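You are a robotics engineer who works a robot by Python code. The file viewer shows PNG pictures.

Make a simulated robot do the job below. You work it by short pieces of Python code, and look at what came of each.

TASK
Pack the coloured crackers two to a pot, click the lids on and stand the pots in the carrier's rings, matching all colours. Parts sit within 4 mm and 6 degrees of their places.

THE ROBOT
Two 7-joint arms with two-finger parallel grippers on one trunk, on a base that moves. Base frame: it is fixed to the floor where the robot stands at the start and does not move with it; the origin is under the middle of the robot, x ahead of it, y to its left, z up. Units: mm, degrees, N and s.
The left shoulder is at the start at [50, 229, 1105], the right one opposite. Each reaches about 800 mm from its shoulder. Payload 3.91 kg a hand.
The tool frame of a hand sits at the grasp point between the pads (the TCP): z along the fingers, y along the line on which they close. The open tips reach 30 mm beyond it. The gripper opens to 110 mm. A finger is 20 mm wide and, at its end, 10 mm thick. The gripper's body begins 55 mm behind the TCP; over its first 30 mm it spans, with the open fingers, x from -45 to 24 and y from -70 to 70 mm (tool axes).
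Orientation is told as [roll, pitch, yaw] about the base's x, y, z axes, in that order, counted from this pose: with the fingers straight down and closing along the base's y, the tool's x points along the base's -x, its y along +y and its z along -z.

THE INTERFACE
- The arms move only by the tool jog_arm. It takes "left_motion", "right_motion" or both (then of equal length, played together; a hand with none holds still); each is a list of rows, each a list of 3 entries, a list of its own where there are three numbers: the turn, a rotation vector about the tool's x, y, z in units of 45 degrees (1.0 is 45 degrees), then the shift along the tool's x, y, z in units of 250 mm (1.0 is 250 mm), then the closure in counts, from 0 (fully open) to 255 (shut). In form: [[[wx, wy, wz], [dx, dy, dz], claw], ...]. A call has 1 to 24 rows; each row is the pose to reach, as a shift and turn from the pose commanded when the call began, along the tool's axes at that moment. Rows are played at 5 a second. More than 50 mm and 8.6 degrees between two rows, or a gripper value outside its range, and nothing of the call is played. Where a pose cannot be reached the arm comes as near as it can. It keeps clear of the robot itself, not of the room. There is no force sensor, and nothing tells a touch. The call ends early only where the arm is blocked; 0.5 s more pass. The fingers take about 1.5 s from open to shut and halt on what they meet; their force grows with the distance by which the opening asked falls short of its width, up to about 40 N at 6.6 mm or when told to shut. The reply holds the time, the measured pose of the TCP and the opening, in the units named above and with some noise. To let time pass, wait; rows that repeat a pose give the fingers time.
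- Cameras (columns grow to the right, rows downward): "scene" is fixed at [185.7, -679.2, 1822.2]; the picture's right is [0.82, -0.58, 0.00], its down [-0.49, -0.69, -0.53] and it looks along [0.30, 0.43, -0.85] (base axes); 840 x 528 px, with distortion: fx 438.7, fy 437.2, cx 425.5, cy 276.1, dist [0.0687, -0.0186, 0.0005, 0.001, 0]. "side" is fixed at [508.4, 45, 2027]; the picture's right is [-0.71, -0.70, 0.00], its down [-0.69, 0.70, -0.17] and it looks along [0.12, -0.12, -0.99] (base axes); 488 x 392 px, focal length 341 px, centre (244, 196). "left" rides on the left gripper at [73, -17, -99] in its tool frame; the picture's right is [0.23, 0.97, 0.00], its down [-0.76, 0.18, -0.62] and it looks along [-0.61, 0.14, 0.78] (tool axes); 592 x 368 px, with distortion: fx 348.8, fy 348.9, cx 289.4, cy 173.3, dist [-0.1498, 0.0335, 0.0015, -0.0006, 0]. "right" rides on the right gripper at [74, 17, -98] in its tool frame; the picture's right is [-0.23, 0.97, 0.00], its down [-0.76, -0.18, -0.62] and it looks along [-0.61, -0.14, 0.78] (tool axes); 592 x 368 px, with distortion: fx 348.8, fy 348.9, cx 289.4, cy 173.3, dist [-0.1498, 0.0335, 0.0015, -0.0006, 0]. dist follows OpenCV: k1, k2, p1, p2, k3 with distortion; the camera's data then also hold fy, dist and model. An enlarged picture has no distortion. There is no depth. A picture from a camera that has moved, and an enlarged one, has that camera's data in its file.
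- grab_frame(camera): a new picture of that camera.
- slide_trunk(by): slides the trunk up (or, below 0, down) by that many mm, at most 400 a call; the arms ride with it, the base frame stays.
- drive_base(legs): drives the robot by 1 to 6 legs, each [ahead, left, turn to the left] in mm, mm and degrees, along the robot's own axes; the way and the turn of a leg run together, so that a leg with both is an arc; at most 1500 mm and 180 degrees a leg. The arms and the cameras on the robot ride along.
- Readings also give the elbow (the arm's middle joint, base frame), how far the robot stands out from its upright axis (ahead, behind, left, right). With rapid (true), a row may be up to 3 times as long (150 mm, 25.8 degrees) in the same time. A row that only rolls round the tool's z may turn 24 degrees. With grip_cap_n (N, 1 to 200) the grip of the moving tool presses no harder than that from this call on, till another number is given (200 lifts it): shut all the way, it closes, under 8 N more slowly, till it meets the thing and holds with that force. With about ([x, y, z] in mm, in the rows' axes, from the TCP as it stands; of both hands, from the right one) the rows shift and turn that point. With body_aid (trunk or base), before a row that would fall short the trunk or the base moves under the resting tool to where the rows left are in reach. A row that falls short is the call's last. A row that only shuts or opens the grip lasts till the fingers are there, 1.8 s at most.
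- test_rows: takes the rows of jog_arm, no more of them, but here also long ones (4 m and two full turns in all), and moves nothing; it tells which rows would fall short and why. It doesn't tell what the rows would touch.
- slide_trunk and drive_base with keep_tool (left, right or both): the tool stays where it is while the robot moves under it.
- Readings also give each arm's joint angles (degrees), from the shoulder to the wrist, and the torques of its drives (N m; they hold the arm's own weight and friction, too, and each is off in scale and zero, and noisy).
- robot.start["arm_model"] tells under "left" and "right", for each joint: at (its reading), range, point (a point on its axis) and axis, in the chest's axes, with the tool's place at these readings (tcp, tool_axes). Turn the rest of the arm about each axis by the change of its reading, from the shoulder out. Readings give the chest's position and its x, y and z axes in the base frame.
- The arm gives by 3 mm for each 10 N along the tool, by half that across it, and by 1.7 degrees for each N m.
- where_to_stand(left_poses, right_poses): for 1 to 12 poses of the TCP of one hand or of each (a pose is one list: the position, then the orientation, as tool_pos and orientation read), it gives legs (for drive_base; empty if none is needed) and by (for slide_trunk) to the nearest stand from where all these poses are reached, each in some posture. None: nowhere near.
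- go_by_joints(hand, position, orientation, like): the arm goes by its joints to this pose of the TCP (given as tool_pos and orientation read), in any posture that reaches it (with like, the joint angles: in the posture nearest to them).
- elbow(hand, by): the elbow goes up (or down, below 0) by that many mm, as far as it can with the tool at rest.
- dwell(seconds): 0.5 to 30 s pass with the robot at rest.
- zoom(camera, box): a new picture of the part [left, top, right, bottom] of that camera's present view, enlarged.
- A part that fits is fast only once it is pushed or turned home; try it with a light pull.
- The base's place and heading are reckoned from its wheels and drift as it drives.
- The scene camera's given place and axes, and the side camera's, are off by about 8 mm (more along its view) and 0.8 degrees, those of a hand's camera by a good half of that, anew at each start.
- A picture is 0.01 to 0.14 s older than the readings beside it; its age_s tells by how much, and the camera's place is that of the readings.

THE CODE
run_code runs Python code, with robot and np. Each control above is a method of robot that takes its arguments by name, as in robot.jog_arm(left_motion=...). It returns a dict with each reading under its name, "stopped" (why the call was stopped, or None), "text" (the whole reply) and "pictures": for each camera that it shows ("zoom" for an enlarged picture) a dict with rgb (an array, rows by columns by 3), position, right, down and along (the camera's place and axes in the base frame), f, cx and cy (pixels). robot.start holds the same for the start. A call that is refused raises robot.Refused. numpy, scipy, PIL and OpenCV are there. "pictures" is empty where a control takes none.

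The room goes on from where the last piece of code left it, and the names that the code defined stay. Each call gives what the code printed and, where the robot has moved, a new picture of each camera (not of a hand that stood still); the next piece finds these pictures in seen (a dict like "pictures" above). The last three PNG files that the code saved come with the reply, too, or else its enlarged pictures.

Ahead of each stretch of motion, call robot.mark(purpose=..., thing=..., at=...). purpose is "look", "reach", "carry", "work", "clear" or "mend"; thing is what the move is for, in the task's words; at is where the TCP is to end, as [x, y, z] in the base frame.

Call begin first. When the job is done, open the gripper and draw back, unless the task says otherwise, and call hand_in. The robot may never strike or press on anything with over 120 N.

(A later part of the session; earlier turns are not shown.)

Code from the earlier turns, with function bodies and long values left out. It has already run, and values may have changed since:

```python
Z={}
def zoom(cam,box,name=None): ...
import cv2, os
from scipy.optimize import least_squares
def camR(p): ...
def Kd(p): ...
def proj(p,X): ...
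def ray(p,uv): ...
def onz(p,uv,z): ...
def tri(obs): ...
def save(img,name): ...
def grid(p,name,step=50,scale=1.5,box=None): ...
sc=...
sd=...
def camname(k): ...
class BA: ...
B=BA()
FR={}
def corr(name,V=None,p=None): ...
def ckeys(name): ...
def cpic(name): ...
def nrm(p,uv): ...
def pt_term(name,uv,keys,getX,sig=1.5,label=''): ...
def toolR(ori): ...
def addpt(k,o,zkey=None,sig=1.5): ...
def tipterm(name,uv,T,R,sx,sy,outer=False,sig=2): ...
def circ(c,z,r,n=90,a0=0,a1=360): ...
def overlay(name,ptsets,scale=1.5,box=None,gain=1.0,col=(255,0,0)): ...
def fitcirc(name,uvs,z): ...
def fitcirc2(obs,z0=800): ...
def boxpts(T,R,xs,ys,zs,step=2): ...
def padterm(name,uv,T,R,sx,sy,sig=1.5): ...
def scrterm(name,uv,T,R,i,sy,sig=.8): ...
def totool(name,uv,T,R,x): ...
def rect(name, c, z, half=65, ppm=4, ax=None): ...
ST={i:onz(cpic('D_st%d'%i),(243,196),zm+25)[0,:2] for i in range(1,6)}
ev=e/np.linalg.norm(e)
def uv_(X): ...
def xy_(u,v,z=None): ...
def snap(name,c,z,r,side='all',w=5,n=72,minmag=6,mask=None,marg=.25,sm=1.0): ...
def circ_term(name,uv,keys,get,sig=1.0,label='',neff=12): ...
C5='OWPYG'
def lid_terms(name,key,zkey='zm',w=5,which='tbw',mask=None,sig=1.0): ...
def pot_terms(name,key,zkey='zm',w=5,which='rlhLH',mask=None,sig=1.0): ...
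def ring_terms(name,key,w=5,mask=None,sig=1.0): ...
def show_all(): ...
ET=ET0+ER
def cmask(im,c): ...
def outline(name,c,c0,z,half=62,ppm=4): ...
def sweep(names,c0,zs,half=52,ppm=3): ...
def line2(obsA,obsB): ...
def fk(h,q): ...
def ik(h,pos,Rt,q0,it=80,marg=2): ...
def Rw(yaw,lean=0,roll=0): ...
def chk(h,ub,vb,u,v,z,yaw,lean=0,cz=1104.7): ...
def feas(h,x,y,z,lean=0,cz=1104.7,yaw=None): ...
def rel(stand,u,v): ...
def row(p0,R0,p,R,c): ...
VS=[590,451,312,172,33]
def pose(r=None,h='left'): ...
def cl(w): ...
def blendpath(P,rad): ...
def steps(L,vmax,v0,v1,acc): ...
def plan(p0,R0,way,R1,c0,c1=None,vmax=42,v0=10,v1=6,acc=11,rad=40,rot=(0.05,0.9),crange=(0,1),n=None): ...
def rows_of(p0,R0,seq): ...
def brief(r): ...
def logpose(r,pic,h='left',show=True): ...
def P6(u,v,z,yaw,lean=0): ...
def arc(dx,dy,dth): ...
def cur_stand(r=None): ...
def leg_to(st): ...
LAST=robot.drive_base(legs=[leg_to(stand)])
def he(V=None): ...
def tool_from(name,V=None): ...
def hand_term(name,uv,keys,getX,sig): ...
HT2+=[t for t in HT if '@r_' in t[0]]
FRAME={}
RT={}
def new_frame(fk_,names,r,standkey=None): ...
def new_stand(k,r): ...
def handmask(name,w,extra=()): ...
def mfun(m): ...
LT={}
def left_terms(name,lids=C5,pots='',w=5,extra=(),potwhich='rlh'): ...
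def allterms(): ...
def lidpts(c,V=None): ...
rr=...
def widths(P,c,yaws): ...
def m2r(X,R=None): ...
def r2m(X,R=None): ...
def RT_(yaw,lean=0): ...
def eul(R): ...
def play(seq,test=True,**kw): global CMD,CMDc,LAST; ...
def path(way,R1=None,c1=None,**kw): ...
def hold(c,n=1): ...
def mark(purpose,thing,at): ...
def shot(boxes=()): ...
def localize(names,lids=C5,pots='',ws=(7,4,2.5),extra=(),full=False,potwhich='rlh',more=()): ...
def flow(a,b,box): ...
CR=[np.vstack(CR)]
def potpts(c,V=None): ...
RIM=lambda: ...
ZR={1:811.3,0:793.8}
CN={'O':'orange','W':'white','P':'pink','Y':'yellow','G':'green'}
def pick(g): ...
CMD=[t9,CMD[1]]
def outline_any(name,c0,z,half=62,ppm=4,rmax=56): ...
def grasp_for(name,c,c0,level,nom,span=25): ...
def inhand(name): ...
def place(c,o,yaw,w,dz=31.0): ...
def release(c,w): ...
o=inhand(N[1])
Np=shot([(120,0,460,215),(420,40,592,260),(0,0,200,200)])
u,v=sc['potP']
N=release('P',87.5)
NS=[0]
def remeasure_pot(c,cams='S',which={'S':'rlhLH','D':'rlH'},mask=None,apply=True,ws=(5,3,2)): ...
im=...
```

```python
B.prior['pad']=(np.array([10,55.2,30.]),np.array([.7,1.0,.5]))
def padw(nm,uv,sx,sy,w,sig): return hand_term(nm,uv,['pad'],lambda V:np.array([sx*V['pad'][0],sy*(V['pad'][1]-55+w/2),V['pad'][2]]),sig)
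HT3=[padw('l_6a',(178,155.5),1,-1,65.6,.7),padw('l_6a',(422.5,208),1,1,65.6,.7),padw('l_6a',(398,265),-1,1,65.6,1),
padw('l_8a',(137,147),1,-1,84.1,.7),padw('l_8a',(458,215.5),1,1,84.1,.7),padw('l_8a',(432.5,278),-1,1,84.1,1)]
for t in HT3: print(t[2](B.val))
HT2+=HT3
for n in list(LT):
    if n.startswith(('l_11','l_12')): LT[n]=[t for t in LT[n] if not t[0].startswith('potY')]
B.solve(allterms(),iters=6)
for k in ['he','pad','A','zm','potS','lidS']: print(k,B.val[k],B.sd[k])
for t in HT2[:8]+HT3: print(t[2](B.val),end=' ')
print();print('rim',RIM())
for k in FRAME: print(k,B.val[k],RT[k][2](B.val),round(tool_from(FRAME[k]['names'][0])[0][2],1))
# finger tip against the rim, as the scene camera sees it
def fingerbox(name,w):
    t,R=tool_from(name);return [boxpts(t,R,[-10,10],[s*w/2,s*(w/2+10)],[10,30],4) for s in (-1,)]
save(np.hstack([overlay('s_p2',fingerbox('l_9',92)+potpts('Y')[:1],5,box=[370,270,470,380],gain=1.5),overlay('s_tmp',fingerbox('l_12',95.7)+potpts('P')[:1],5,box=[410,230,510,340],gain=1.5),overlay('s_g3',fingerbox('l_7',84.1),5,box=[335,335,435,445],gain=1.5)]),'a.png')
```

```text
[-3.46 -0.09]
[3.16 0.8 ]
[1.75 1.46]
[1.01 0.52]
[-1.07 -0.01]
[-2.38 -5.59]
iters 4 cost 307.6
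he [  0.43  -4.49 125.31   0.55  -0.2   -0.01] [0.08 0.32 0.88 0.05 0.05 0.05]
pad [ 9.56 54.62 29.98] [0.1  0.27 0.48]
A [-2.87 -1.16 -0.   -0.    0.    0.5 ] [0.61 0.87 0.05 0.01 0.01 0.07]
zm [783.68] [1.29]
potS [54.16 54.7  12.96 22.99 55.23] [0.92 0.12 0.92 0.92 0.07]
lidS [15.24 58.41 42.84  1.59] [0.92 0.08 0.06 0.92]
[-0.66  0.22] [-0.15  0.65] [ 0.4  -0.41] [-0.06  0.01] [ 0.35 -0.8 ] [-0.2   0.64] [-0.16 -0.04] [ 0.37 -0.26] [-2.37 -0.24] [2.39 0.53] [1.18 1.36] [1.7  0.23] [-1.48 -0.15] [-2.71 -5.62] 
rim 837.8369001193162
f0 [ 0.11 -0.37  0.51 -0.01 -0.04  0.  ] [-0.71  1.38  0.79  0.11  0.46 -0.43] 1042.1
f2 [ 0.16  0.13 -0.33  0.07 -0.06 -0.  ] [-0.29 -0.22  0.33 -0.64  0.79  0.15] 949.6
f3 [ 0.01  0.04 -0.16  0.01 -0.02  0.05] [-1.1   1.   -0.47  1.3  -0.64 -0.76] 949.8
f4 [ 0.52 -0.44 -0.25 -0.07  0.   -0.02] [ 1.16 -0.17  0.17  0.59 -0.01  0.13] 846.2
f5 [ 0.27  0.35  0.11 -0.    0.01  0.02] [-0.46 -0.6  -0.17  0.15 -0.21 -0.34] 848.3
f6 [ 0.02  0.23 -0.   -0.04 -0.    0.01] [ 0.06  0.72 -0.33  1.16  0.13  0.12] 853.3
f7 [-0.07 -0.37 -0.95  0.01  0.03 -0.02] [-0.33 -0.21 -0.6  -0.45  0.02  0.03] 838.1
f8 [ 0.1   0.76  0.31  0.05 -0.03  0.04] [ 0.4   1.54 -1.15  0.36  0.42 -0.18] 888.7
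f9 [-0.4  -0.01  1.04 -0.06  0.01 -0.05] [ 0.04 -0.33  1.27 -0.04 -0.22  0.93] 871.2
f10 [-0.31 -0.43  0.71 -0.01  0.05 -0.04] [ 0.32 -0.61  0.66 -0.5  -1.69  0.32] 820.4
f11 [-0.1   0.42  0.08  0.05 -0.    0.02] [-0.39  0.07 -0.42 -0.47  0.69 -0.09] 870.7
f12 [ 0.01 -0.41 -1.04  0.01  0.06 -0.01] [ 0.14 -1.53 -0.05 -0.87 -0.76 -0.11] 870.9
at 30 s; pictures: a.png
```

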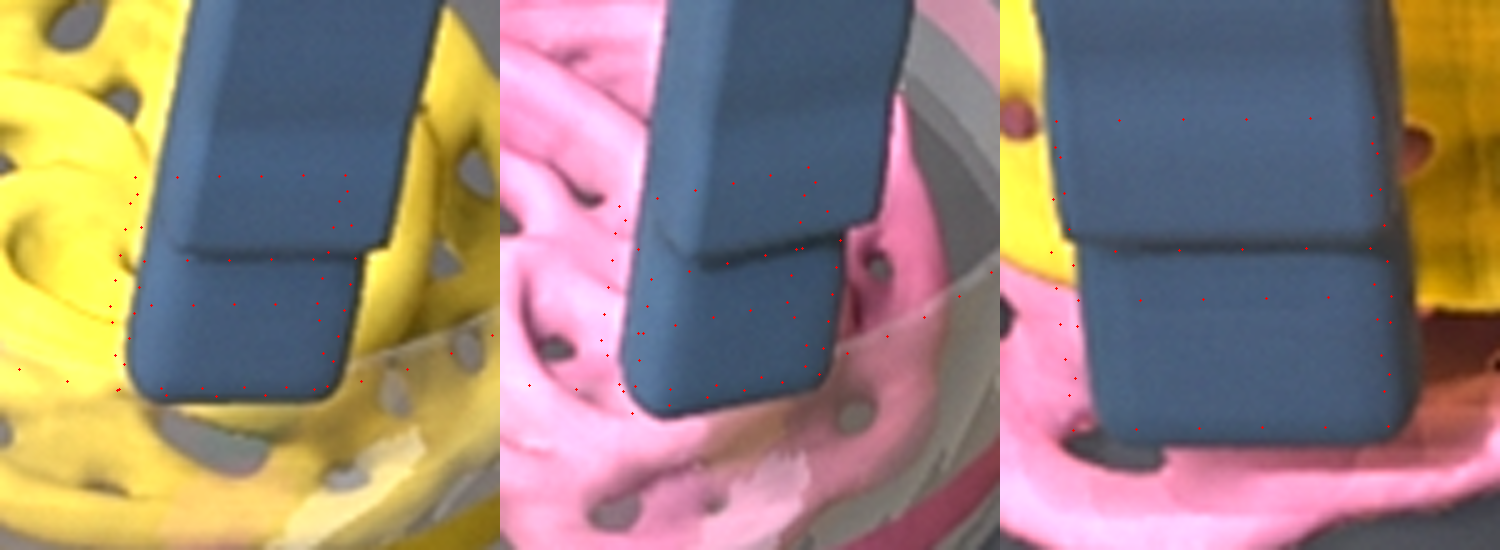

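```python
HT2=[t for t in HT2 if not any(t is x for x in HT3)]+HT3[3:5]
def touch(nm): return ('touch',ckeys(nm)+['he','zm','potS'],lambda V:np.array([tool_from(nm,V)[0][2]-30-V['zm'][0]-V['potS'][0]])/.4)
CT=[touch('l_9')]
HT2+=CT
B.solve(allterms(),iters=8)
for k in ['he','pad','A','zm','potS','lidS']: print(k,B.val[k],B.sd[k])
for t in HT2[:8]+HT3[3:5]+CT: print(t[2](B.val),end=' ')
print();print('rim',RIM())
for k in FRAME: print(k,B.val[k],RT[k][2](B.val),round(tool_from(FRAME[k]['names'][0])[0][2],1))
save(np.hstack([overlay('s_p2',fingerbox('l_9',92)+potpts('Y')[:1],5,box=[370,270,470,380],gain=1.5),overlay('s_tmp',fingerbox('l_12',95.7)+potpts('P')[:1],5,box=[410,230,510,340],gain=1.5),overlay('s_g3',fingerbox('l_7',84.1),5,box=[335,335,435,445],gain=1.5)]),'a.png')
hz,q=sweep(['l_3d','l_2a','S_st4'],outline('D_st4','Y',ST[4],813)[1],np.arange(800,832,.25))
print([(r,round(float(np.median(hz[(rr>=r)&(rr<r+4)])),1),round(float(np.percentile(hz[(rr>=r)&(rr<r+4)],90)),1)) for r in range(16,48,4)])
```

```text
iters 4 cost 286.5
he [  0.46  -5.04 128.76   0.55  -0.18  -0.02] [0.09 0.24 0.46 0.05 0.05 0.05]
pad [ 9.77 55.87 29.96] [0.1  0.23 0.46]
A [-2.82 -2.18 -0.   -0.    0.    0.5 ] [0.6  0.85 0.05 0.01 0.01 0.07]
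zm [786.88] [1.03]
potS [54.05 54.65 12.87 22.89 55.19] [0.92 0.11 0.92 0.92 0.07]
lidS [15.15 58.37 42.81  1.52] [0.92 0.08 0.06 0.92]
[-0.58  0.37] [-0.05  0.71] [ 0.44 -0.43] [ 0.04 -0.06] [ 0.3  -0.74] [-0.3   0.66] [-0.21 -0.1 ] [ 0.33 -0.34] [0.05 0.03] [0.03 0.16] [0.51] 
rim 840.9281031265562
f0 [ 0.3  -0.51  0.39 -0.01 -0.04  0.  ] [-0.34  1.18  0.56  0.09  0.4  -0.48] 1042.0
f2 [ 0.13  0.15 -0.34  0.07 -0.06  0.  ] [-0.24 -0.27  0.23 -0.67  0.82  0.13] 949.5
f3 [-0.03 -0.16 -0.18 -0.   -0.02  0.04] [-1.11  0.61 -0.56  1.19 -0.61 -0.91] 949.7
f4 [ 0.57 -0.45 -0.2  -0.07 -0.   -0.03] [ 1.31 -0.27  0.15  0.58 -0.02  0.09] 846.2
f5 [ 0.24  0.37  0.13 -0.    0.01  0.02] [-0.4  -0.66 -0.22  0.14 -0.21 -0.36] 848.2
f6 [ 0.04  0.24  0.07 -0.04 -0.01  0.01] [ 0.17  0.64 -0.31  1.13  0.11  0.1 ] 853.3
f7 [-0.04 -0.4  -0.9   0.01  0.03 -0.03] [-0.21 -0.34 -0.62 -0.47  0.   -0.03] 838.1
f8 [-0.08  0.71  0.3   0.05 -0.02  0.03] [ 0.25  1.38 -1.26  0.35  0.45 -0.25] 888.6
f9 [-0.57 -0.06  1.03 -0.06  0.01 -0.05] [-0.1  -0.49  1.18 -0.05 -0.2   0.87] 871.1
f10 [-0.17 -0.28  0.69 -0.01  0.05 -0.03] [ 0.61 -0.46  0.56 -0.49 -1.71  0.4 ] 820.3
f11 [-0.13  0.63  0.11  0.05 -0.    0.03] [-0.34  0.28 -0.47 -0.46  0.72 -0.07] 870.6
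f12 [-0.03 -0.22 -1.02  0.01  0.06 -0.01] [ 0.19 -1.35 -0.1  -0.86 -0.73 -0.1 ] 870.9
[(16, 820.0, 821.0), (20, 821.2, 822.2), (24, 821.5, 822.5), (28, 821.0, 822.2), (32, 818.8, 822.5), (36, 814.5, 819.2), (40, 813.5, 815.2), (44, 813.0, 814.5)]
at 30 s; pictures: a.png
```

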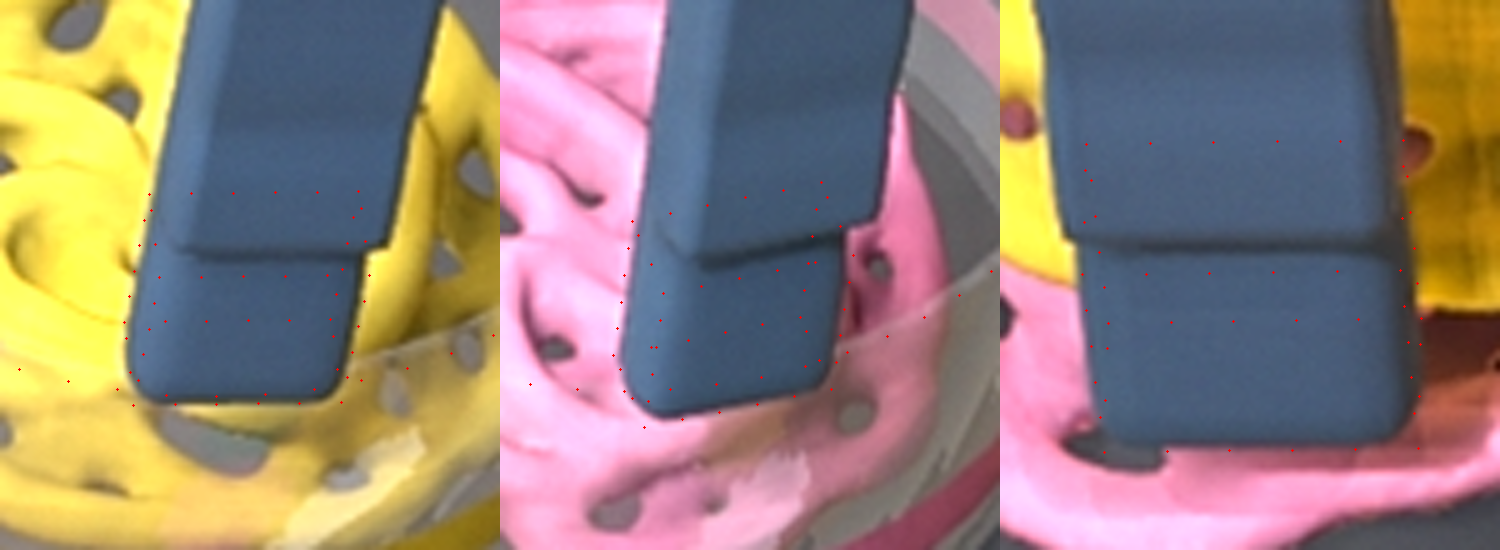

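```python
ZR={1:813.2,0:795.8}
PK={c:'pot'+c for c in C5};LK={c:'lid'+c for c in C5}
def update_pot(c,cams='S',which={'S':'rlhLH','D':'rlH'},mask=None,ws=(5,3,2),thr=.25):
    NS[0]+=1;key=PK[c];tmp='pot%s%d'%(c,NS[0]);B.add(tmp,B.val[key]);names=[]
    for n in cams:
        nm='%s_m%d'%(n,NS[0]);u,v=(sc if n=='S' else sd)['pot'+c]
        zoom('scene' if n=='S' else 'side',[u-70,v-44,u+70,v+44] if n=='S' else [u-40,v-32,u+41,v+33],nm);names.append(nm)
    for w in ws:
        T=sum([pot_terms(nm,tmp,w=w,which=which[nm[0]],mask=mask) for nm in names],[])
        B.solve(T,iters=5,verbose=False,fixed=[k for k in B.val if k!=tmp])
    d=B.val[tmp]-B.val[key]
    print('pot',c,'moved',uv_(d)[0],'now',uv_(B.val[tmp])[0],[(len(t[2](B.val)),round(float(np.median(np.abs(t[2](B.val)))),1)) for t in T])
    if np.linalg.norm(d)>thr: PK[c]=tmp;ET.extend(T)
def left_terms(name,lids=C5,pots='',w=5,extra=(),potwhich='rlh'):
    m=handmask(name,FRAME[FR[name][0]]['w'],extra);T=[];sig=max(.7,Z[name]['f']/1000)
    for c in lids:
        if c in LK: T+=lid_terms(name,LK[c],w=w,mask=mfun(m),sig=sig)
    for c in pots: T+=pot_terms(name,PK[c],w=w,mask=mfun(m),sig=sig,which=potwhich)
    LT[name]=T;return T
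for n in list(LT):
    if n.startswith(('l_11','l_12')): LT[n]=[]
update_pot('Y')
t,R=localize(N,lids='',pots='WY',potwhich='rlhLH')
# the arm rests on the rim about 2 mm above its commanded pose: keep the commanded pose, in the recalibrated map
cmd_prev=np.r_[t[:2]+[0,0],870.2-0.3]
CMD=[np.r_[t[:2]+ev*1.2,t[2]-1.7],CMD[1]]
def place(c,o,yaw,dz=31.8):
    p0=CMD[0];R=RT_(yaw);tg=np.r_[B.val[PK[c]]-(R@o)[:2],RIM()+dz];mark('carry',CN[c]+' cracker',tg)
    d=tg[:2]-p0[:2]
    way=[np.r_[p0[:2],max(p0[2]+35,868)],np.r_[p0[:2]+d*.45,900],np.r_[tg[:2],900],tg]
    play(path(way,R,rad=[28,60,20],v0=7,v1=3,acc=9,vmax=42,rot=(.15,.8)))
g=grasp_for('D_st1','P',ST[1],1,30)
N=pick(g);o=inhand(N[1])
```

```text
pot Y moved [0.51 1.45] now [785.81 173.03] [(28, 0.3), (28, 0.1), (28, 0.2), (28, 0.1), (28, 0.0)]
located [781.95 311.18 870.84] minus cmd (u,v,z) [ 0.91  0.7  -1.3 ] eul [-0.04 -0.19  1.82] f [-0.03 -0.23 -1.09  0.02  0.05 -0.01] sd [0.13 0.14 0.09]
   [('potWl@l_12a', 7, 0.2), ('potWh@l_12a', 6, 0.2), ('potY4l@l_12a', 10, 0.2), ('potY4h@l_12a', 8, 0.2), ('potWr@l_12b', 15, 0.8), ('potWl@l_12b', 19, 0.2), ('potWh@l_12b', 20, 0.5), ('potWL@l_12b', 23, 0.1), ('potWH@l_12b', 23, 0.1), ('potY4r@l_12c', 7, 0.3), ('potY4l@l_12c', 11, 0.3), ('potY4h@l_12c', 11, 0.3), ('potY4L@l_12c', 13, 0.2), ('potY4H@l_12c', 11, 0.1)]
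P centre [505.58 589.06] eq r 43.6 yaw 55 width 88.4 off 1.0 [95.3, 95.2, 95.0, 94.4, 93.3, 92.3, 91.2, 91.3, 90.9, 90.2, 89.5, 89.2, 88.8]
t 34.6 stopped None rows 15 uvz [503.95 588.66 839.18] read-cmd [-1.11 -0.6  -0.82] eul [-0.1   0.2  55.12] w 87.8 q [81.3, 127.8, -101.8, 111.5, -91.7, 70.7, -116.2]
expected width 88.4
located [505.77 588.03 840.13] minus cmd (u,v,z) [ 1.01 -1.6   0.13] eul [-0.11  0.15 55.21] f [ 1.72 -0.12  0.56 -0.06  0.01 -0.02] sd [0.17 0.21 0.23]
   [('lidGb@l_13a', 4, 0.5), ('lidYb@l_13c', 5, 1.6), ('lidGt@l_13c', 11, 0.3), ('lidGb@l_13c', 18, 1.4), ('lidGw@l_13c', 29, 0.6)]
in hand [ 0.22 -0.59] eq r 44.2
at 35 s; pictures: scene, left, side, a.png
```

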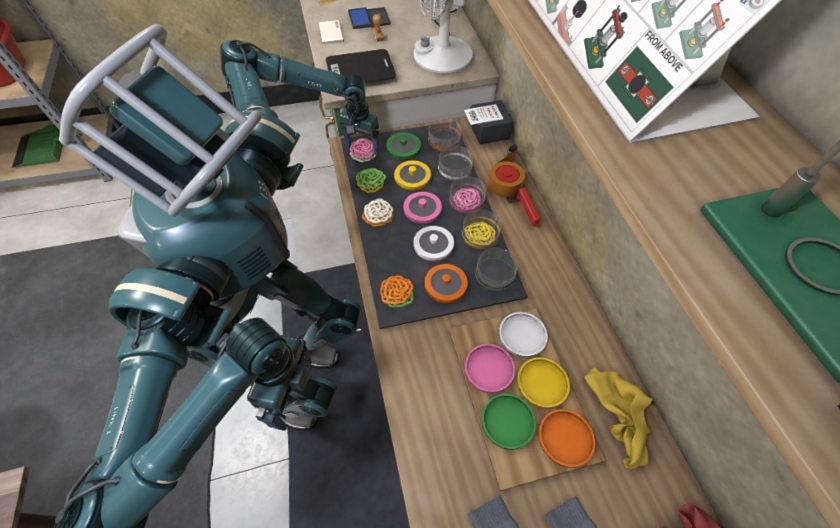

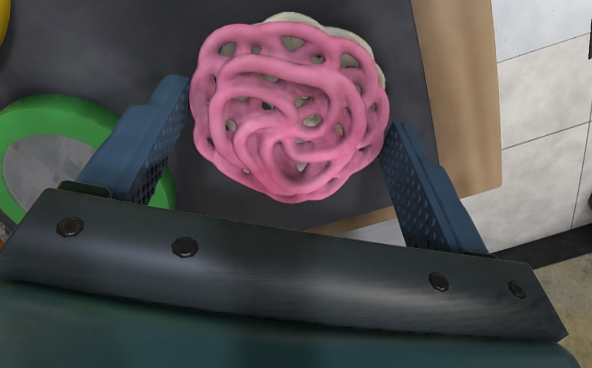

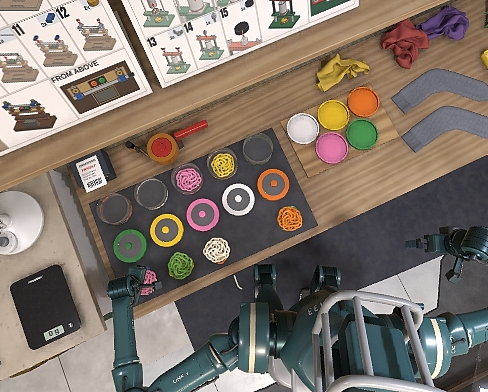

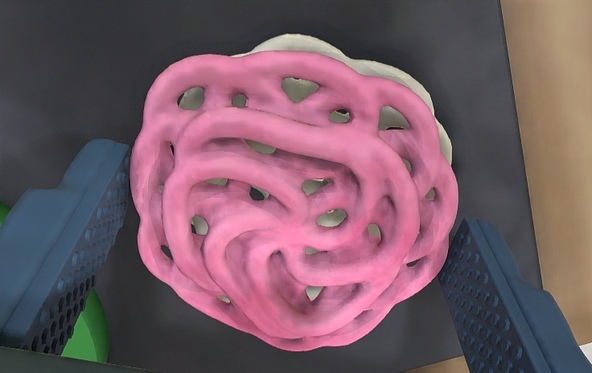

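```python
def carry(c,o,yaw):
    w0=LAST['left_gripper_width'];place(c,o,yaw);w=LAST['left_gripper_width']
    assert abs(w-w0)<2.0,'grip changed'
    print('torques',LAST['left_joint torques'])
    return release(c,w)
def release(c,w):
    play(hold(cl(w+8)))
    names=shot([(120,0,460,215),(420,40,592,260),(0,0,200,200)])
    i=C5.index(c);t,R=localize(names,lids='',pots=C5[max(0,i-1):i]+C5[i+1:i+2],potwhich='rlhLH');CMD[0]=t
    print('tips above rim',round(t[2]-30-RIM(),1))
    u,v=sc['pot'+c];zoom('scene',[u-55,v-45,u+55,v+45],'s_tmp')
    save(Z['s_tmp']['rgb'],'a.png');return names
def side_stack(i):
    u,v=sd['st%d'%i];zoom('side',[u-40,v-32,u+41,v+33],'D_st%db'%i);save(Z['D_st%db'%i]['rgb'],'b.png');return 'D_st%db'%i
N=carry('P',o*[1,.5,0],15)
nm=side_stack(1)
```

```text
t 38.3 stopped None rows 16 uvz [783.5  314.07 872.18] read-cmd [-1.01  2.89 -0.55] eul [-0.3  -0.1  15.02] w 87.9 q [81.5, 61.6, -85.3, 72.5, -92.9, 85.8, -128.9]
torques [11.21, 2.2, 7.15, 1.22, 0.44, 0.07, 0.55]
t 38.8 stopped None rows 1 uvz [783.47 314.92 872.48] read-cmd [-0.72  3.69 -0.25] eul [-0.2   0.1  15.12] w 95.6 q [81.6, 61.4, -85.3, 72.2, -92.8, 86.1, -129.0]
located [784.   312.81 872.65] minus cmd (u,v,z) [-1.52  1.04 -0.07] eul [-0.25  0.07 15.03] f [ 0.85 -1.26  0.92  0.06 -0.01 -0.04] sd [0.15 0.18 0.11]
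   [('potWl@l_14a', 5, 0.2), ('potWh@l_14a', 5, 0.3), ('potY4l@l_14a', 5, 0.2), ('potY4h@l_14a', 4, 0.3), ('potWr@l_14b', 12, 0.3), ('potWl@l_14b', 16, 0.2), ('potWh@l_14b', 16, 0.2), ('potWL@l_14b', 15, 0.1), ('potWH@l_14b', 15, 0.2), ('potY4l@l_14c', 9, 1.1), ('potY4h@l_14c', 10, 0.3), ('potY4L@l_14c', 8, 0.2), ('potY4H@l_14c', 7, 0.1)]
tips above rim 1.7
at 39 s; pictures: scene, left, side, a.png, b.png
```

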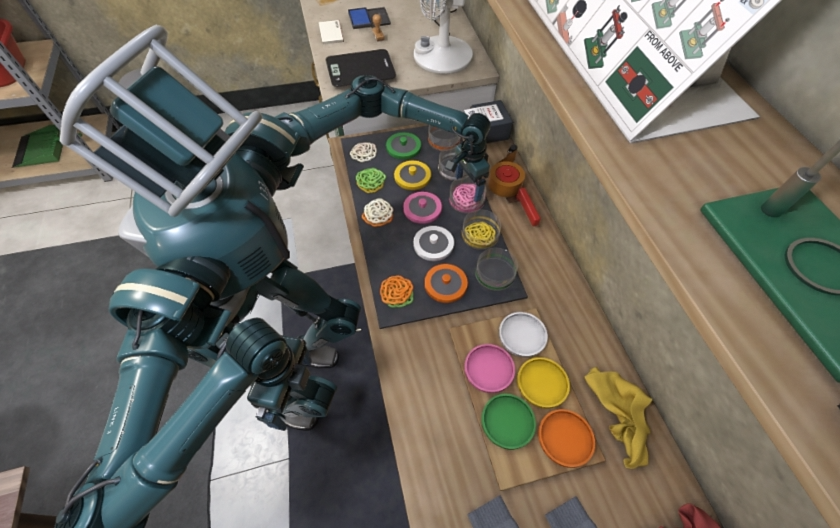

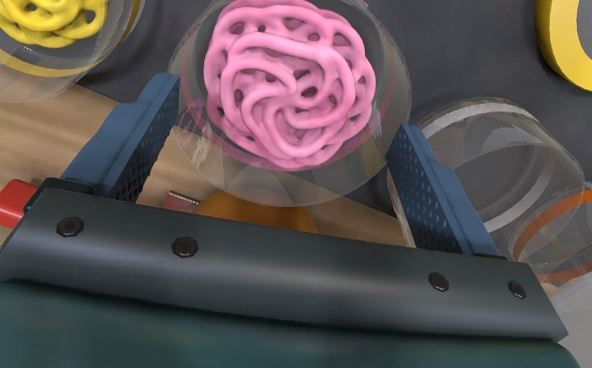

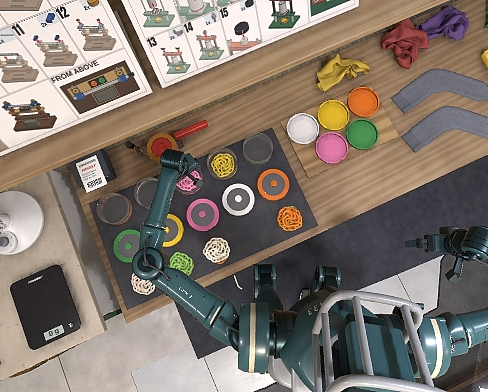

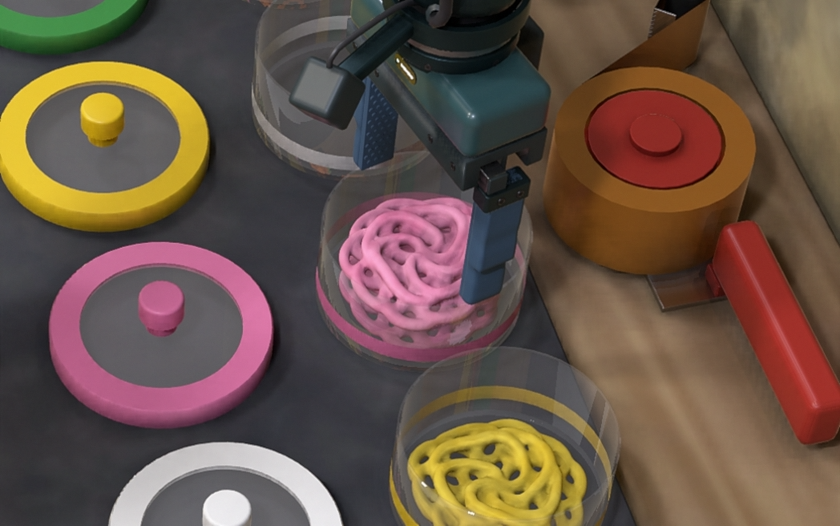

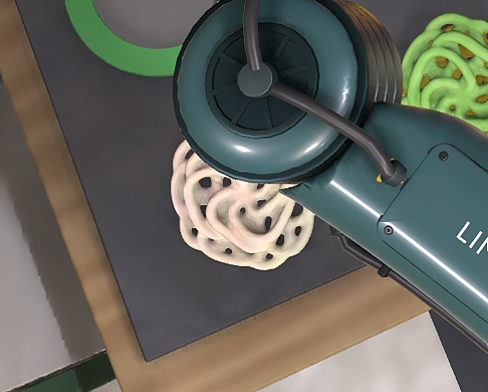

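```python
from scipy.spatial import cKDTree
B.solve(allterms(),iters=5)
for k in ['he','A','zm']: print(k,B.val[k],B.sd[k])
CMD[0]=tool_from(N[0])[0]
Pt,ct,_=outline_any('D_st4b',ST[4],796.5);TPL=Pt-ct
def fit_tpl(name,P,z):
    cam=cpic(name)['position'][:2];c0=(P.max(0)+P.min(0))/2;d=(cam-c0)/np.linalg.norm(cam-c0)
    Q=P[((P-c0)@d)/np.linalg.norm(P-c0,axis=1)>-.55][::3];tree=cKDTree(TPL);best=[]
    def res(q):
        a=np.radians(q[2]);Rr=np.array([[np.cos(a),-np.sin(a)],[np.sin(a),np.cos(a)]]);return tree.query((Q-q[:2])@Rr)[0]
    for a in range(0,360,12):
        r=least_squares(res,np.r_[c0,a],loss='soft_l1',f_scale=.7,diff_step=None,max_nfev=25,x_scale=[1,1,2]);best.append((r.cost,r.x))
    best.sort(key=lambda x:x[0]);q=best[0][1];a=np.radians(q[2]);Rr=np.array([[np.cos(a),-np.sin(a)],[np.sin(a),np.cos(a)]])
    print('template fit: median',round(float(np.median(res(q))),2),'angle',round(q[2]%360),'costs',[(round(b[0]),round(b[1][2]%360)) for b in best[:5]])
    return TPL@Rr.T+q[:2],q[:2]
def grasp_from(P,cen,c,level,nom,span=25):
    hull=cv2.convexHull(P.astype(np.float32))[:,0].astype(float)
    Hd=np.vstack([np.linspace(a,b,20) for a,b in zip(hull,np.roll(hull,-1,0))])
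    ws=widths(Hd,cen,np.arange(nom-span,nom+span+1,2))
    yaw,w,o=min(ws,key=lambda x:x[1]+.06*abs(x[0]-nom))
    R=RT_(yaw);print(c,'centre',uv_(cen)[0],'yaw',yaw,'width',w,'off',o,[x[1] for x in ws[::2]])
    return dict(c=c,cen=cen,R=R,yaw=yaw,w=w,pos=np.r_[cen+R[:2,1]*o,ZR[level]-3.2+30],off=o)
def scene_bottom(i,c,nom,span=25):
    u,v=sc['st%d'%i];nm='S_st%db'%i;zoom('scene',[u-70,v-44,u+70,v+44],nm)
    c0=xy_(505,VS[i-1]);P,cen,A=outline_any(nm,c0,ZR[0]);P2,c2=fit_tpl(nm,P,ZR[0])
    save(overlay(nm,[np.c_[P2[::10],np.full(len(P2[::10]),ZR[0])]],2,box=[290,160,550,370]),'b.png')
    return grasp_from(P2,c2,c,0,nom,span)
g=scene_bottom(1,'W',22,22)
```

```text
iters 4 cost 334.8
he [  0.47  -4.94 129.05   0.58  -0.24   0.06] [0.09 0.24 0.41 0.05 0.04 0.04]
A [-2.25 -2.08 -0.    0.   -0.    0.47] [0.57 0.8  0.05 0.01 0.01 0.07]
zm [787.] [1.02]
template fit: median 0.4 angle 151 costs [(24, 151), (24, 150), (30, 152), (31, 148), (167, 329)]
W centre [506.53 589.43] yaw 26 width 86.2 off 0.4 [86.5, 87.1, 87.6, 87.9, 87.9, 87.4, 86.7, 86.3, 86.3, 86.0, 85.6, 85.9]
at 39 s; pictures: b.png
```

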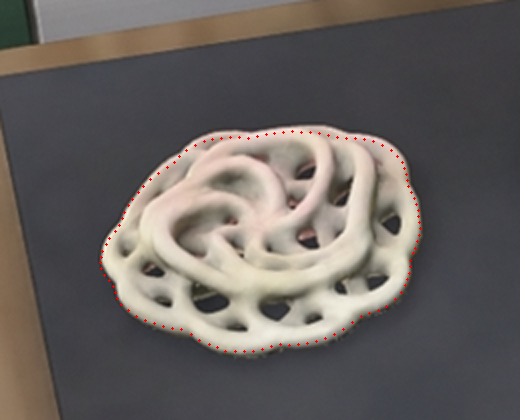

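```python
def nominal_off(g,name):
    o=g['R'].T@np.r_[g['cen']-CMD[0][:2],0];o[1]=-g['off'];print('offset in hand',o[:2]);return o
def do_cracker(g,yaw):
    N=pick(g);w=LAST['left_gripper_width']
    assert abs(w-g['w'])<3.5,'width unexpected'
    save(Z[N[1]]['rgb'],'c.png')
    return carry(g['c'],nominal_off(g,N[1]),yaw)
N=do_cracker(g,14)
```

```text
t 43.6 stopped None rows 15 uvz [506.55 589.61 820.71] read-cmd [ 0.11 -0.24 -1.89] eul [-0.1  -0.   25.99] w 85.6 q [78.6, 126.2, -104.1, 110.3, -91.5, 65.7, -145.3]
expected width 86.2
located [506.4  589.48 820.94] minus cmd (u,v,z) [ 0.05 -0.3  -1.66] eul [-0.15  0.   25.88] f [ 0.37  0.37  0.25  0.03 -0.02  0.07] sd [0.3  0.28 0.3 ]
   [('lidYb@l_15c', 11, 0.2), ('lidYw@l_15c', 19, 0.2)]
offset in hand [-0.09 -0.4 ]
t 46.7 stopped None rows 14 uvz [786.23 452.09 874.31] read-cmd [ 1.12 -0.29  1.54] eul [-0.3  -0.   13.99] w 85.7 q [80.3, 72.5, -84.5, 64.3, -90.7, 85.2, -149.1]
torques [9.22, 3.77, 7.16, 0.68, 0.45, -0.05, 0.57]
t 47.3 stopped None rows 1 uvz [786.14 452.05 874.31] read-cmd [ 1.02 -0.29  1.54] eul [-0.3  -0.   13.99] w 93.9 q [80.3, 72.6, -84.5, 64.3, -90.7, 85.2, -149.1]
located [785.55 451.5  873.13] minus cmd (u,v,z) [ 0.47 -0.43  0.36] eul [-0.37  0.03 14.08] f [-0.47  1.05 -0.95 -0.02  0.04  0.06] sd [0.15 0.19 0.11]
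   [('potOl@l_16a', 5, 0.1), ('potOh@l_16a', 4, 0.4), ('potPl@l_16a', 6, 1.6), ('potPh@l_16a', 4, 0.2), ('potOr@l_16b', 13, 0.4), ('potOl@l_16b', 16, 0.3), ('potOh@l_16b', 16, 0.5), ('potOL@l_16b', 16, 0.3), ('potOH@l_16b', 16, 0.3), ('potPl@l_16c', 8, 1.4), ('potPh@l_16c', 9, 0.3), ('potPL@l_16c', 7, 1.9), ('potPH@l_16c', 7, 0.3)]
tips above rim 2.2
at 47 s; pictures: scene, left, side, c.png, a.png
```

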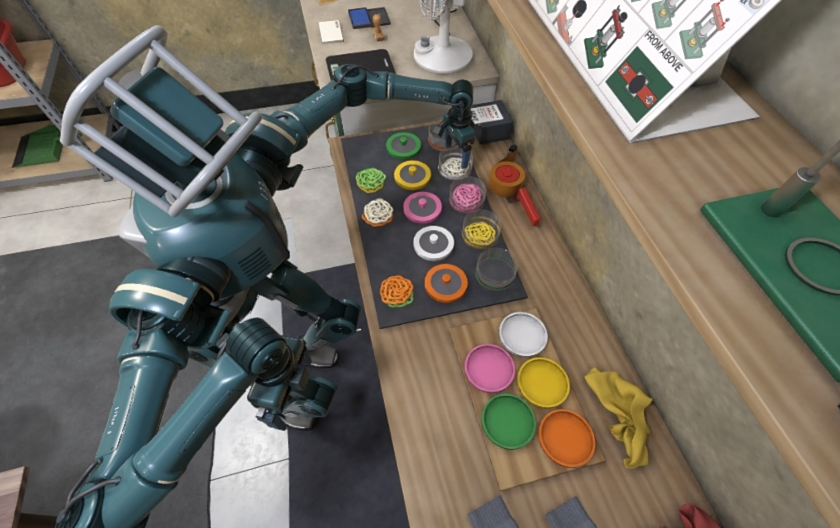

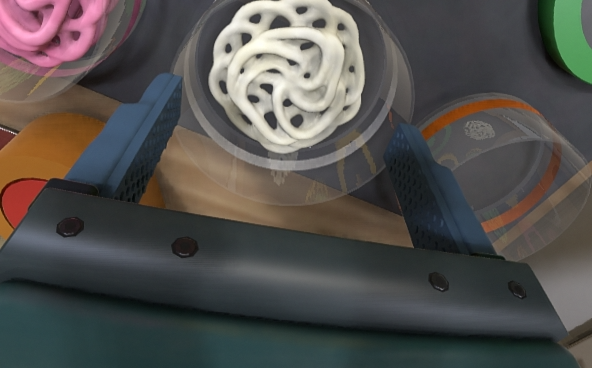

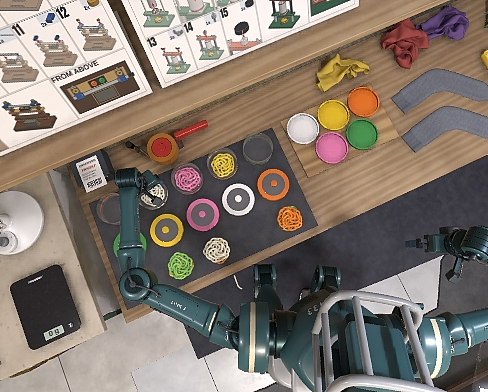

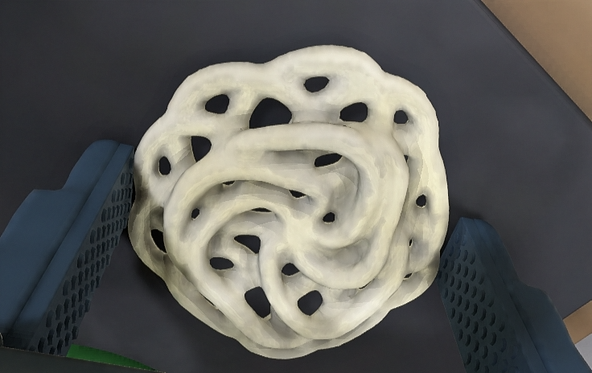

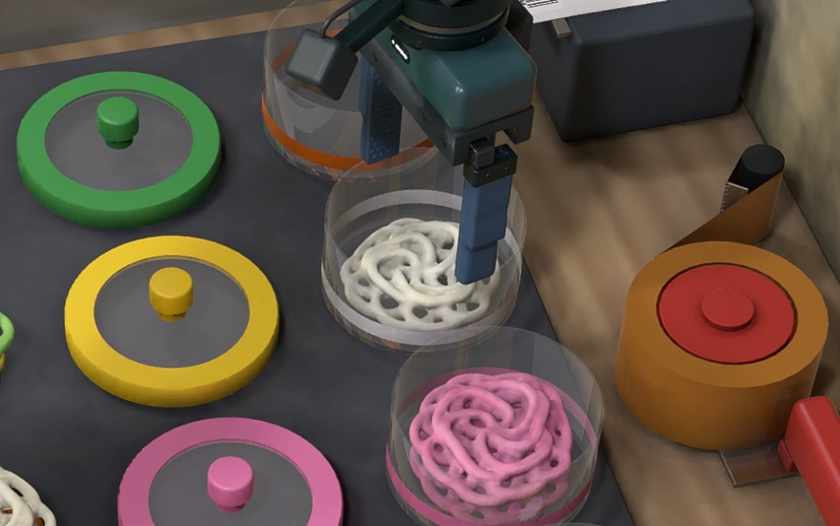

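```python
update_pot('P')
t,R=localize(N,lids='',pots='OP',potwhich='rlhLH');CMD[0]=t
nm=side_stack(3)
g=grasp_for(nm,'W',ST[3],1,10,25)
N=do_cracker(g,12)
```

```text
pot P moved [-0.49  0.3 ] now [784.86 312.05] [(26, 0.3), (28, 0.1), (25, 0.2), (22, 0.5), (28, 0.1)]
located [785.46 451.66 872.85] minus cmd (u,v,z) [-0.09  0.15 -0.28] eul [-0.33  0.03 14.05] f [-0.52  1.21 -1.25  0.02  0.03  0.03] sd [0.15 0.18 0.11]
   [('potOl@l_16a', 5, 0.2), ('potOh@l_16a', 4, 0.3), ('potP5l@l_16a', 5, 0.8), ('potP5h@l_16a', 4, 0.2), ('potOr@l_16b', 13, 0.4), ('potOl@l_16b', 16, 0.3), ('potOh@l_16b', 16, 0.5), ('potOL@l_16b', 16, 0.2), ('potOH@l_16b', 16, 0.2), ('potP5l@l_16c', 9, 1.3), ('potP5h@l_16c', 9, 0.3), ('potP5L@l_16c', 7, 1.8), ('potP5H@l_16c', 7, 0.4)]
Traceback (most recent call last):
  File "code56", line 5, in <module>
    g=grasp_for(nm,'W',ST[3],1,10,25)
  File "code47", line 12, in grasp_for
    assert 42.6<np.sqrt(A/np.pi)<44.6,np.sqrt(A/np.pi)
           ^^^^^^^^^^^^^^^^^^^^^^^^^^
AssertionError: 42.1240836103754
at 47 s; pictures: b.png
```

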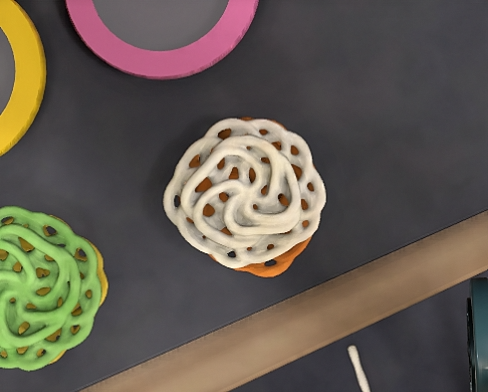

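```python
def top_grasp(nm,i,c,nom,span=25):
    P,cen,A=outline(nm,c,ST[i],ZR[1]+1);P2,c2=fit_tpl(nm,P,ZR[1]);print('centroid',uv_(cen)[0])
    save(overlay(nm,[np.c_[P2[::10],np.full(len(P2[::10]),ZR[1]+1)]],2,box=[130,90,360,300],col=(0,0,255)),'b.png')
    assert np.linalg.norm(c2-cen)<2.5
    return grasp_from(P2,c2,c,1,nom,span)
g=top_grasp('D_st3',3,'W',10,25)
N=do_cracker(g,14)
```

```text
template fit: median 0.21 angle 190 costs [(20, 190), (20, 190), (20, 190), (82, 340), (82, 338)]
centroid [506.87 312.68]
W centre [506.95 312.77] yaw 35 width 86.3 off -0.7 [94.3, 93.7, 93.0, 91.9, 91.2, 91.2, 90.6, 90.0, 89.5, 89.1, 88.5, 87.7, 86.7]
t 52.1 stopped None rows 14 uvz [506.74 312.41 840.5 ] read-cmd [-0.48  0.43  0.5 ] eul [ 0.    0.2  35.09] w 85.7 q [68.4, 93.3, -87.7, 139.6, -103.9, 76.6, -71.9]
expected width 86.3
located [506.34 312.5  841.36] minus cmd (u,v,z) [-1.01  0.3   1.36] eul [-0.05  0.17 35.06] f [ 0.81  0.88  0.45  0.05 -0.04  0.  ] sd [0.25 0.24 0.28]
   [('lidWb@l_17c', 16, 1.1), ('lidWw@l_17c', 14, 0.3), ('lidPb@l_17c', 10, 1.1)]
offset in hand [-0.65  0.7 ]
t 55.3 stopped None rows 14 uvz [787.9  449.64 871.61] read-cmd [ 2.46 -2.18 -1.16] eul [-0.3   0.1  13.89] w 85.7 q [77.5, 71.9, -81.2, 63.7, -91.8, 85.5, -149.3]
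torques [8.54, 3.68, 6.43, 0.37, 0.47, -0.08, 0.58]
t 55.8 stopped None rows 1 uvz [787.9  449.64 871.51] read-cmd [ 2.46 -2.18 -1.26] eul [-0.3   0.1  13.89] w 93.3 q [77.5, 71.9, -81.2, 63.7, -91.8, 85.5, -149.4]
located [786.82 450.31 871.52] minus cmd (u,v,z) [ 2.02 -0.43 -1.25] eul [-0.26  0.13 13.88] f [ 0.07 -0.19 -0.76 -0.03 -0.01  0.06] sd [0.15 0.18 0.1 ]
   [('potOl@l_18a', 5, 0.3), ('potOh@l_18a', 4, 0.3), ('potP5l@l_18a', 6, 0.6), ('potP5h@l_18a', 5, 0.3), ('potOr@l_18b', 13, 0.2), ('potOl@l_18b', 16, 0.4), ('potOh@l_18b', 16, 0.5), ('potOL@l_18b', 17, 0.1), ('potOH@l_18b', 17, 0.2), ('potP5l@l_18c', 9, 1.3), ('potP5h@l_18c', 9, 0.3), ('potP5L@l_18c', 7, 1.8), ('potP5H@l_18c', 7, 0.4)]
tips above rim 0.6
at 56 s; pictures: scene, side, b.png, c.png, a.png
```

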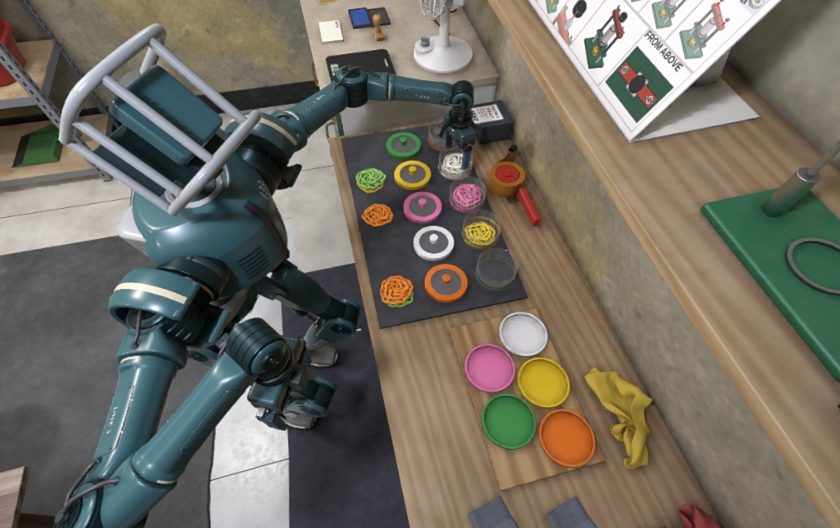

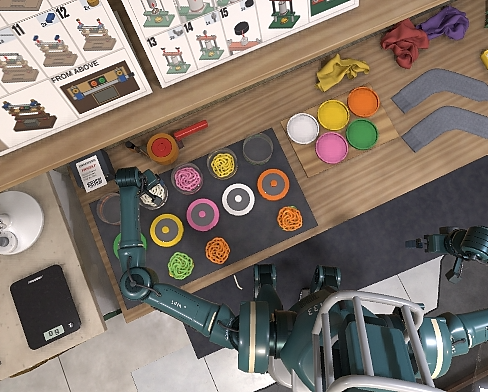

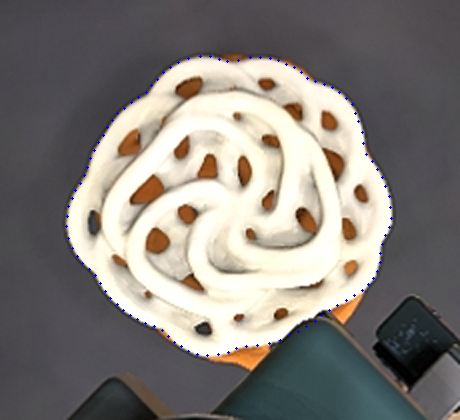

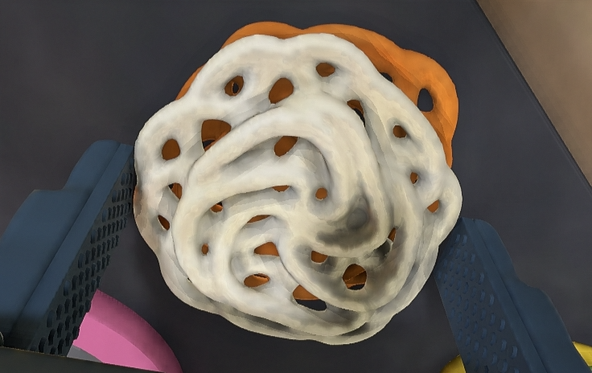

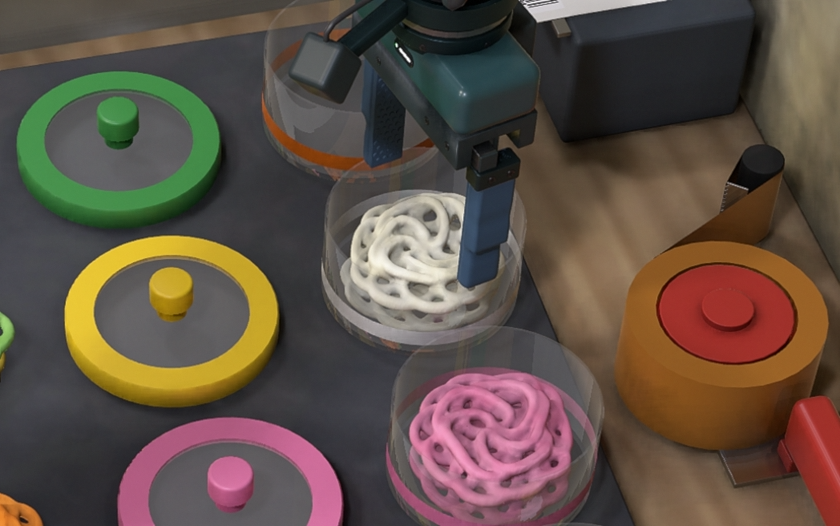

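```python
def pick(g):
    p0=CMD[0];tg=g['pos'];mark('reach',CN[g['c']]+' cracker',tg)
    way=[p0+[0,0,22],np.r_[tg[:2],tg[2]+48],tg]
    seq=path(way,g['R'],cl(g['w']+13),rad=[20,32],v0=10,v1=4,acc=10,vmax=45,rot=(.1,.75),crange=(0,.5))
    play(seq+[(seq[-1][0],seq[-1][1],255)],grip_cap_n=5)
    print('expected width',g['w'])
    names=shot([(120,0,460,215),(420,60,592,280),(0,40,200,240)])
    localize(names,extra=CR);return names
def bottom_grasp(i,c,nom,span=25):
    nm=side_stack(i);P,cen,A=outline_any(nm,xy_(505,VS[i-1]),ZR[0]+1);print('eq r',np.sqrt(A/np.pi))
    assert 42.6<np.sqrt(A/np.pi)<44.6
    return grasp_from(P,cen,c,0,nom,span)
g=bottom_grasp(3,'O',15,25)
print(robot.test_rows(left_motion=rows_of(CMD[0],CMD[1],[(np.r_[B.val[PK['O']],z],RT_(32),0) for z in (900,872)]))['text'])
N=do_cracker(g,32)
```

```text
eq r 44.17047206521984
O centre [504.06 312.24] yaw 16 width 86.1 off 1.1 [87.6, 87.4, 86.9, 86.8, 86.7, 86.6, 86.3, 86.1, 86.3, 86.8, 87.5, 88.6, 89.3]
every row is in reach
t 60.6 stopped None rows 14 uvz [501.69 313.88 825.1 ] read-cmd [-1.7   1.32  2.5 ] eul [-0.2   0.3  16.19] w 84.5 q [62.8, 92.6, -87.1, 138.8, -107.8, 73.1, -89.7]
expected width 86.1
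located [502.95 314.09 824.52] minus cmd (u,v,z) [-0.8   0.79  1.92] eul [-0.21  0.2  16.19] f [-0.25  0.66  0.1   0.03  0.06  0.03] sd [0.32 0.39 0.33]
   [('lidWb@l_19c', 8, 0.1), ('lidWw@l_19c', 10, 0.1)]
offset in hand [-0.  -1.1]
t 64.1 stopped None rows 16 uvz [784.46 591.72 871.81] read-cmd [-0.33 -0.43 -0.96] eul [-0.2   0.1  32.09] w 84.5 q [76.0, 72.7, -78.7, 37.9, -90.6, 85.4, -157.9]
torques [7.39, 5.26, 5.18, 0.51, 0.36, -0.08, 0.57]
t 64.7 stopped None rows 1 uvz [784.42 591.81 871.81] read-cmd [-0.33 -0.33 -0.96] eul [-0.2  -0.   32.09] w 92.5 q [76.0, 72.8, -78.7, 37.9, -90.6, 85.4, -157.9]
located [782.89 591.88 872.06] minus cmd (u,v,z) [-1.72 -0.36 -0.71] eul [-0.31  0.08 32.1 ] f [ 0.72 -0.45 -0.19  0.05 -0.04 -0.01] sd [0.57 0.54 0.53]
   []
tips above rim 1.1
at 65 s; pictures: scene, left, side, b.png, c.png, a.png
```

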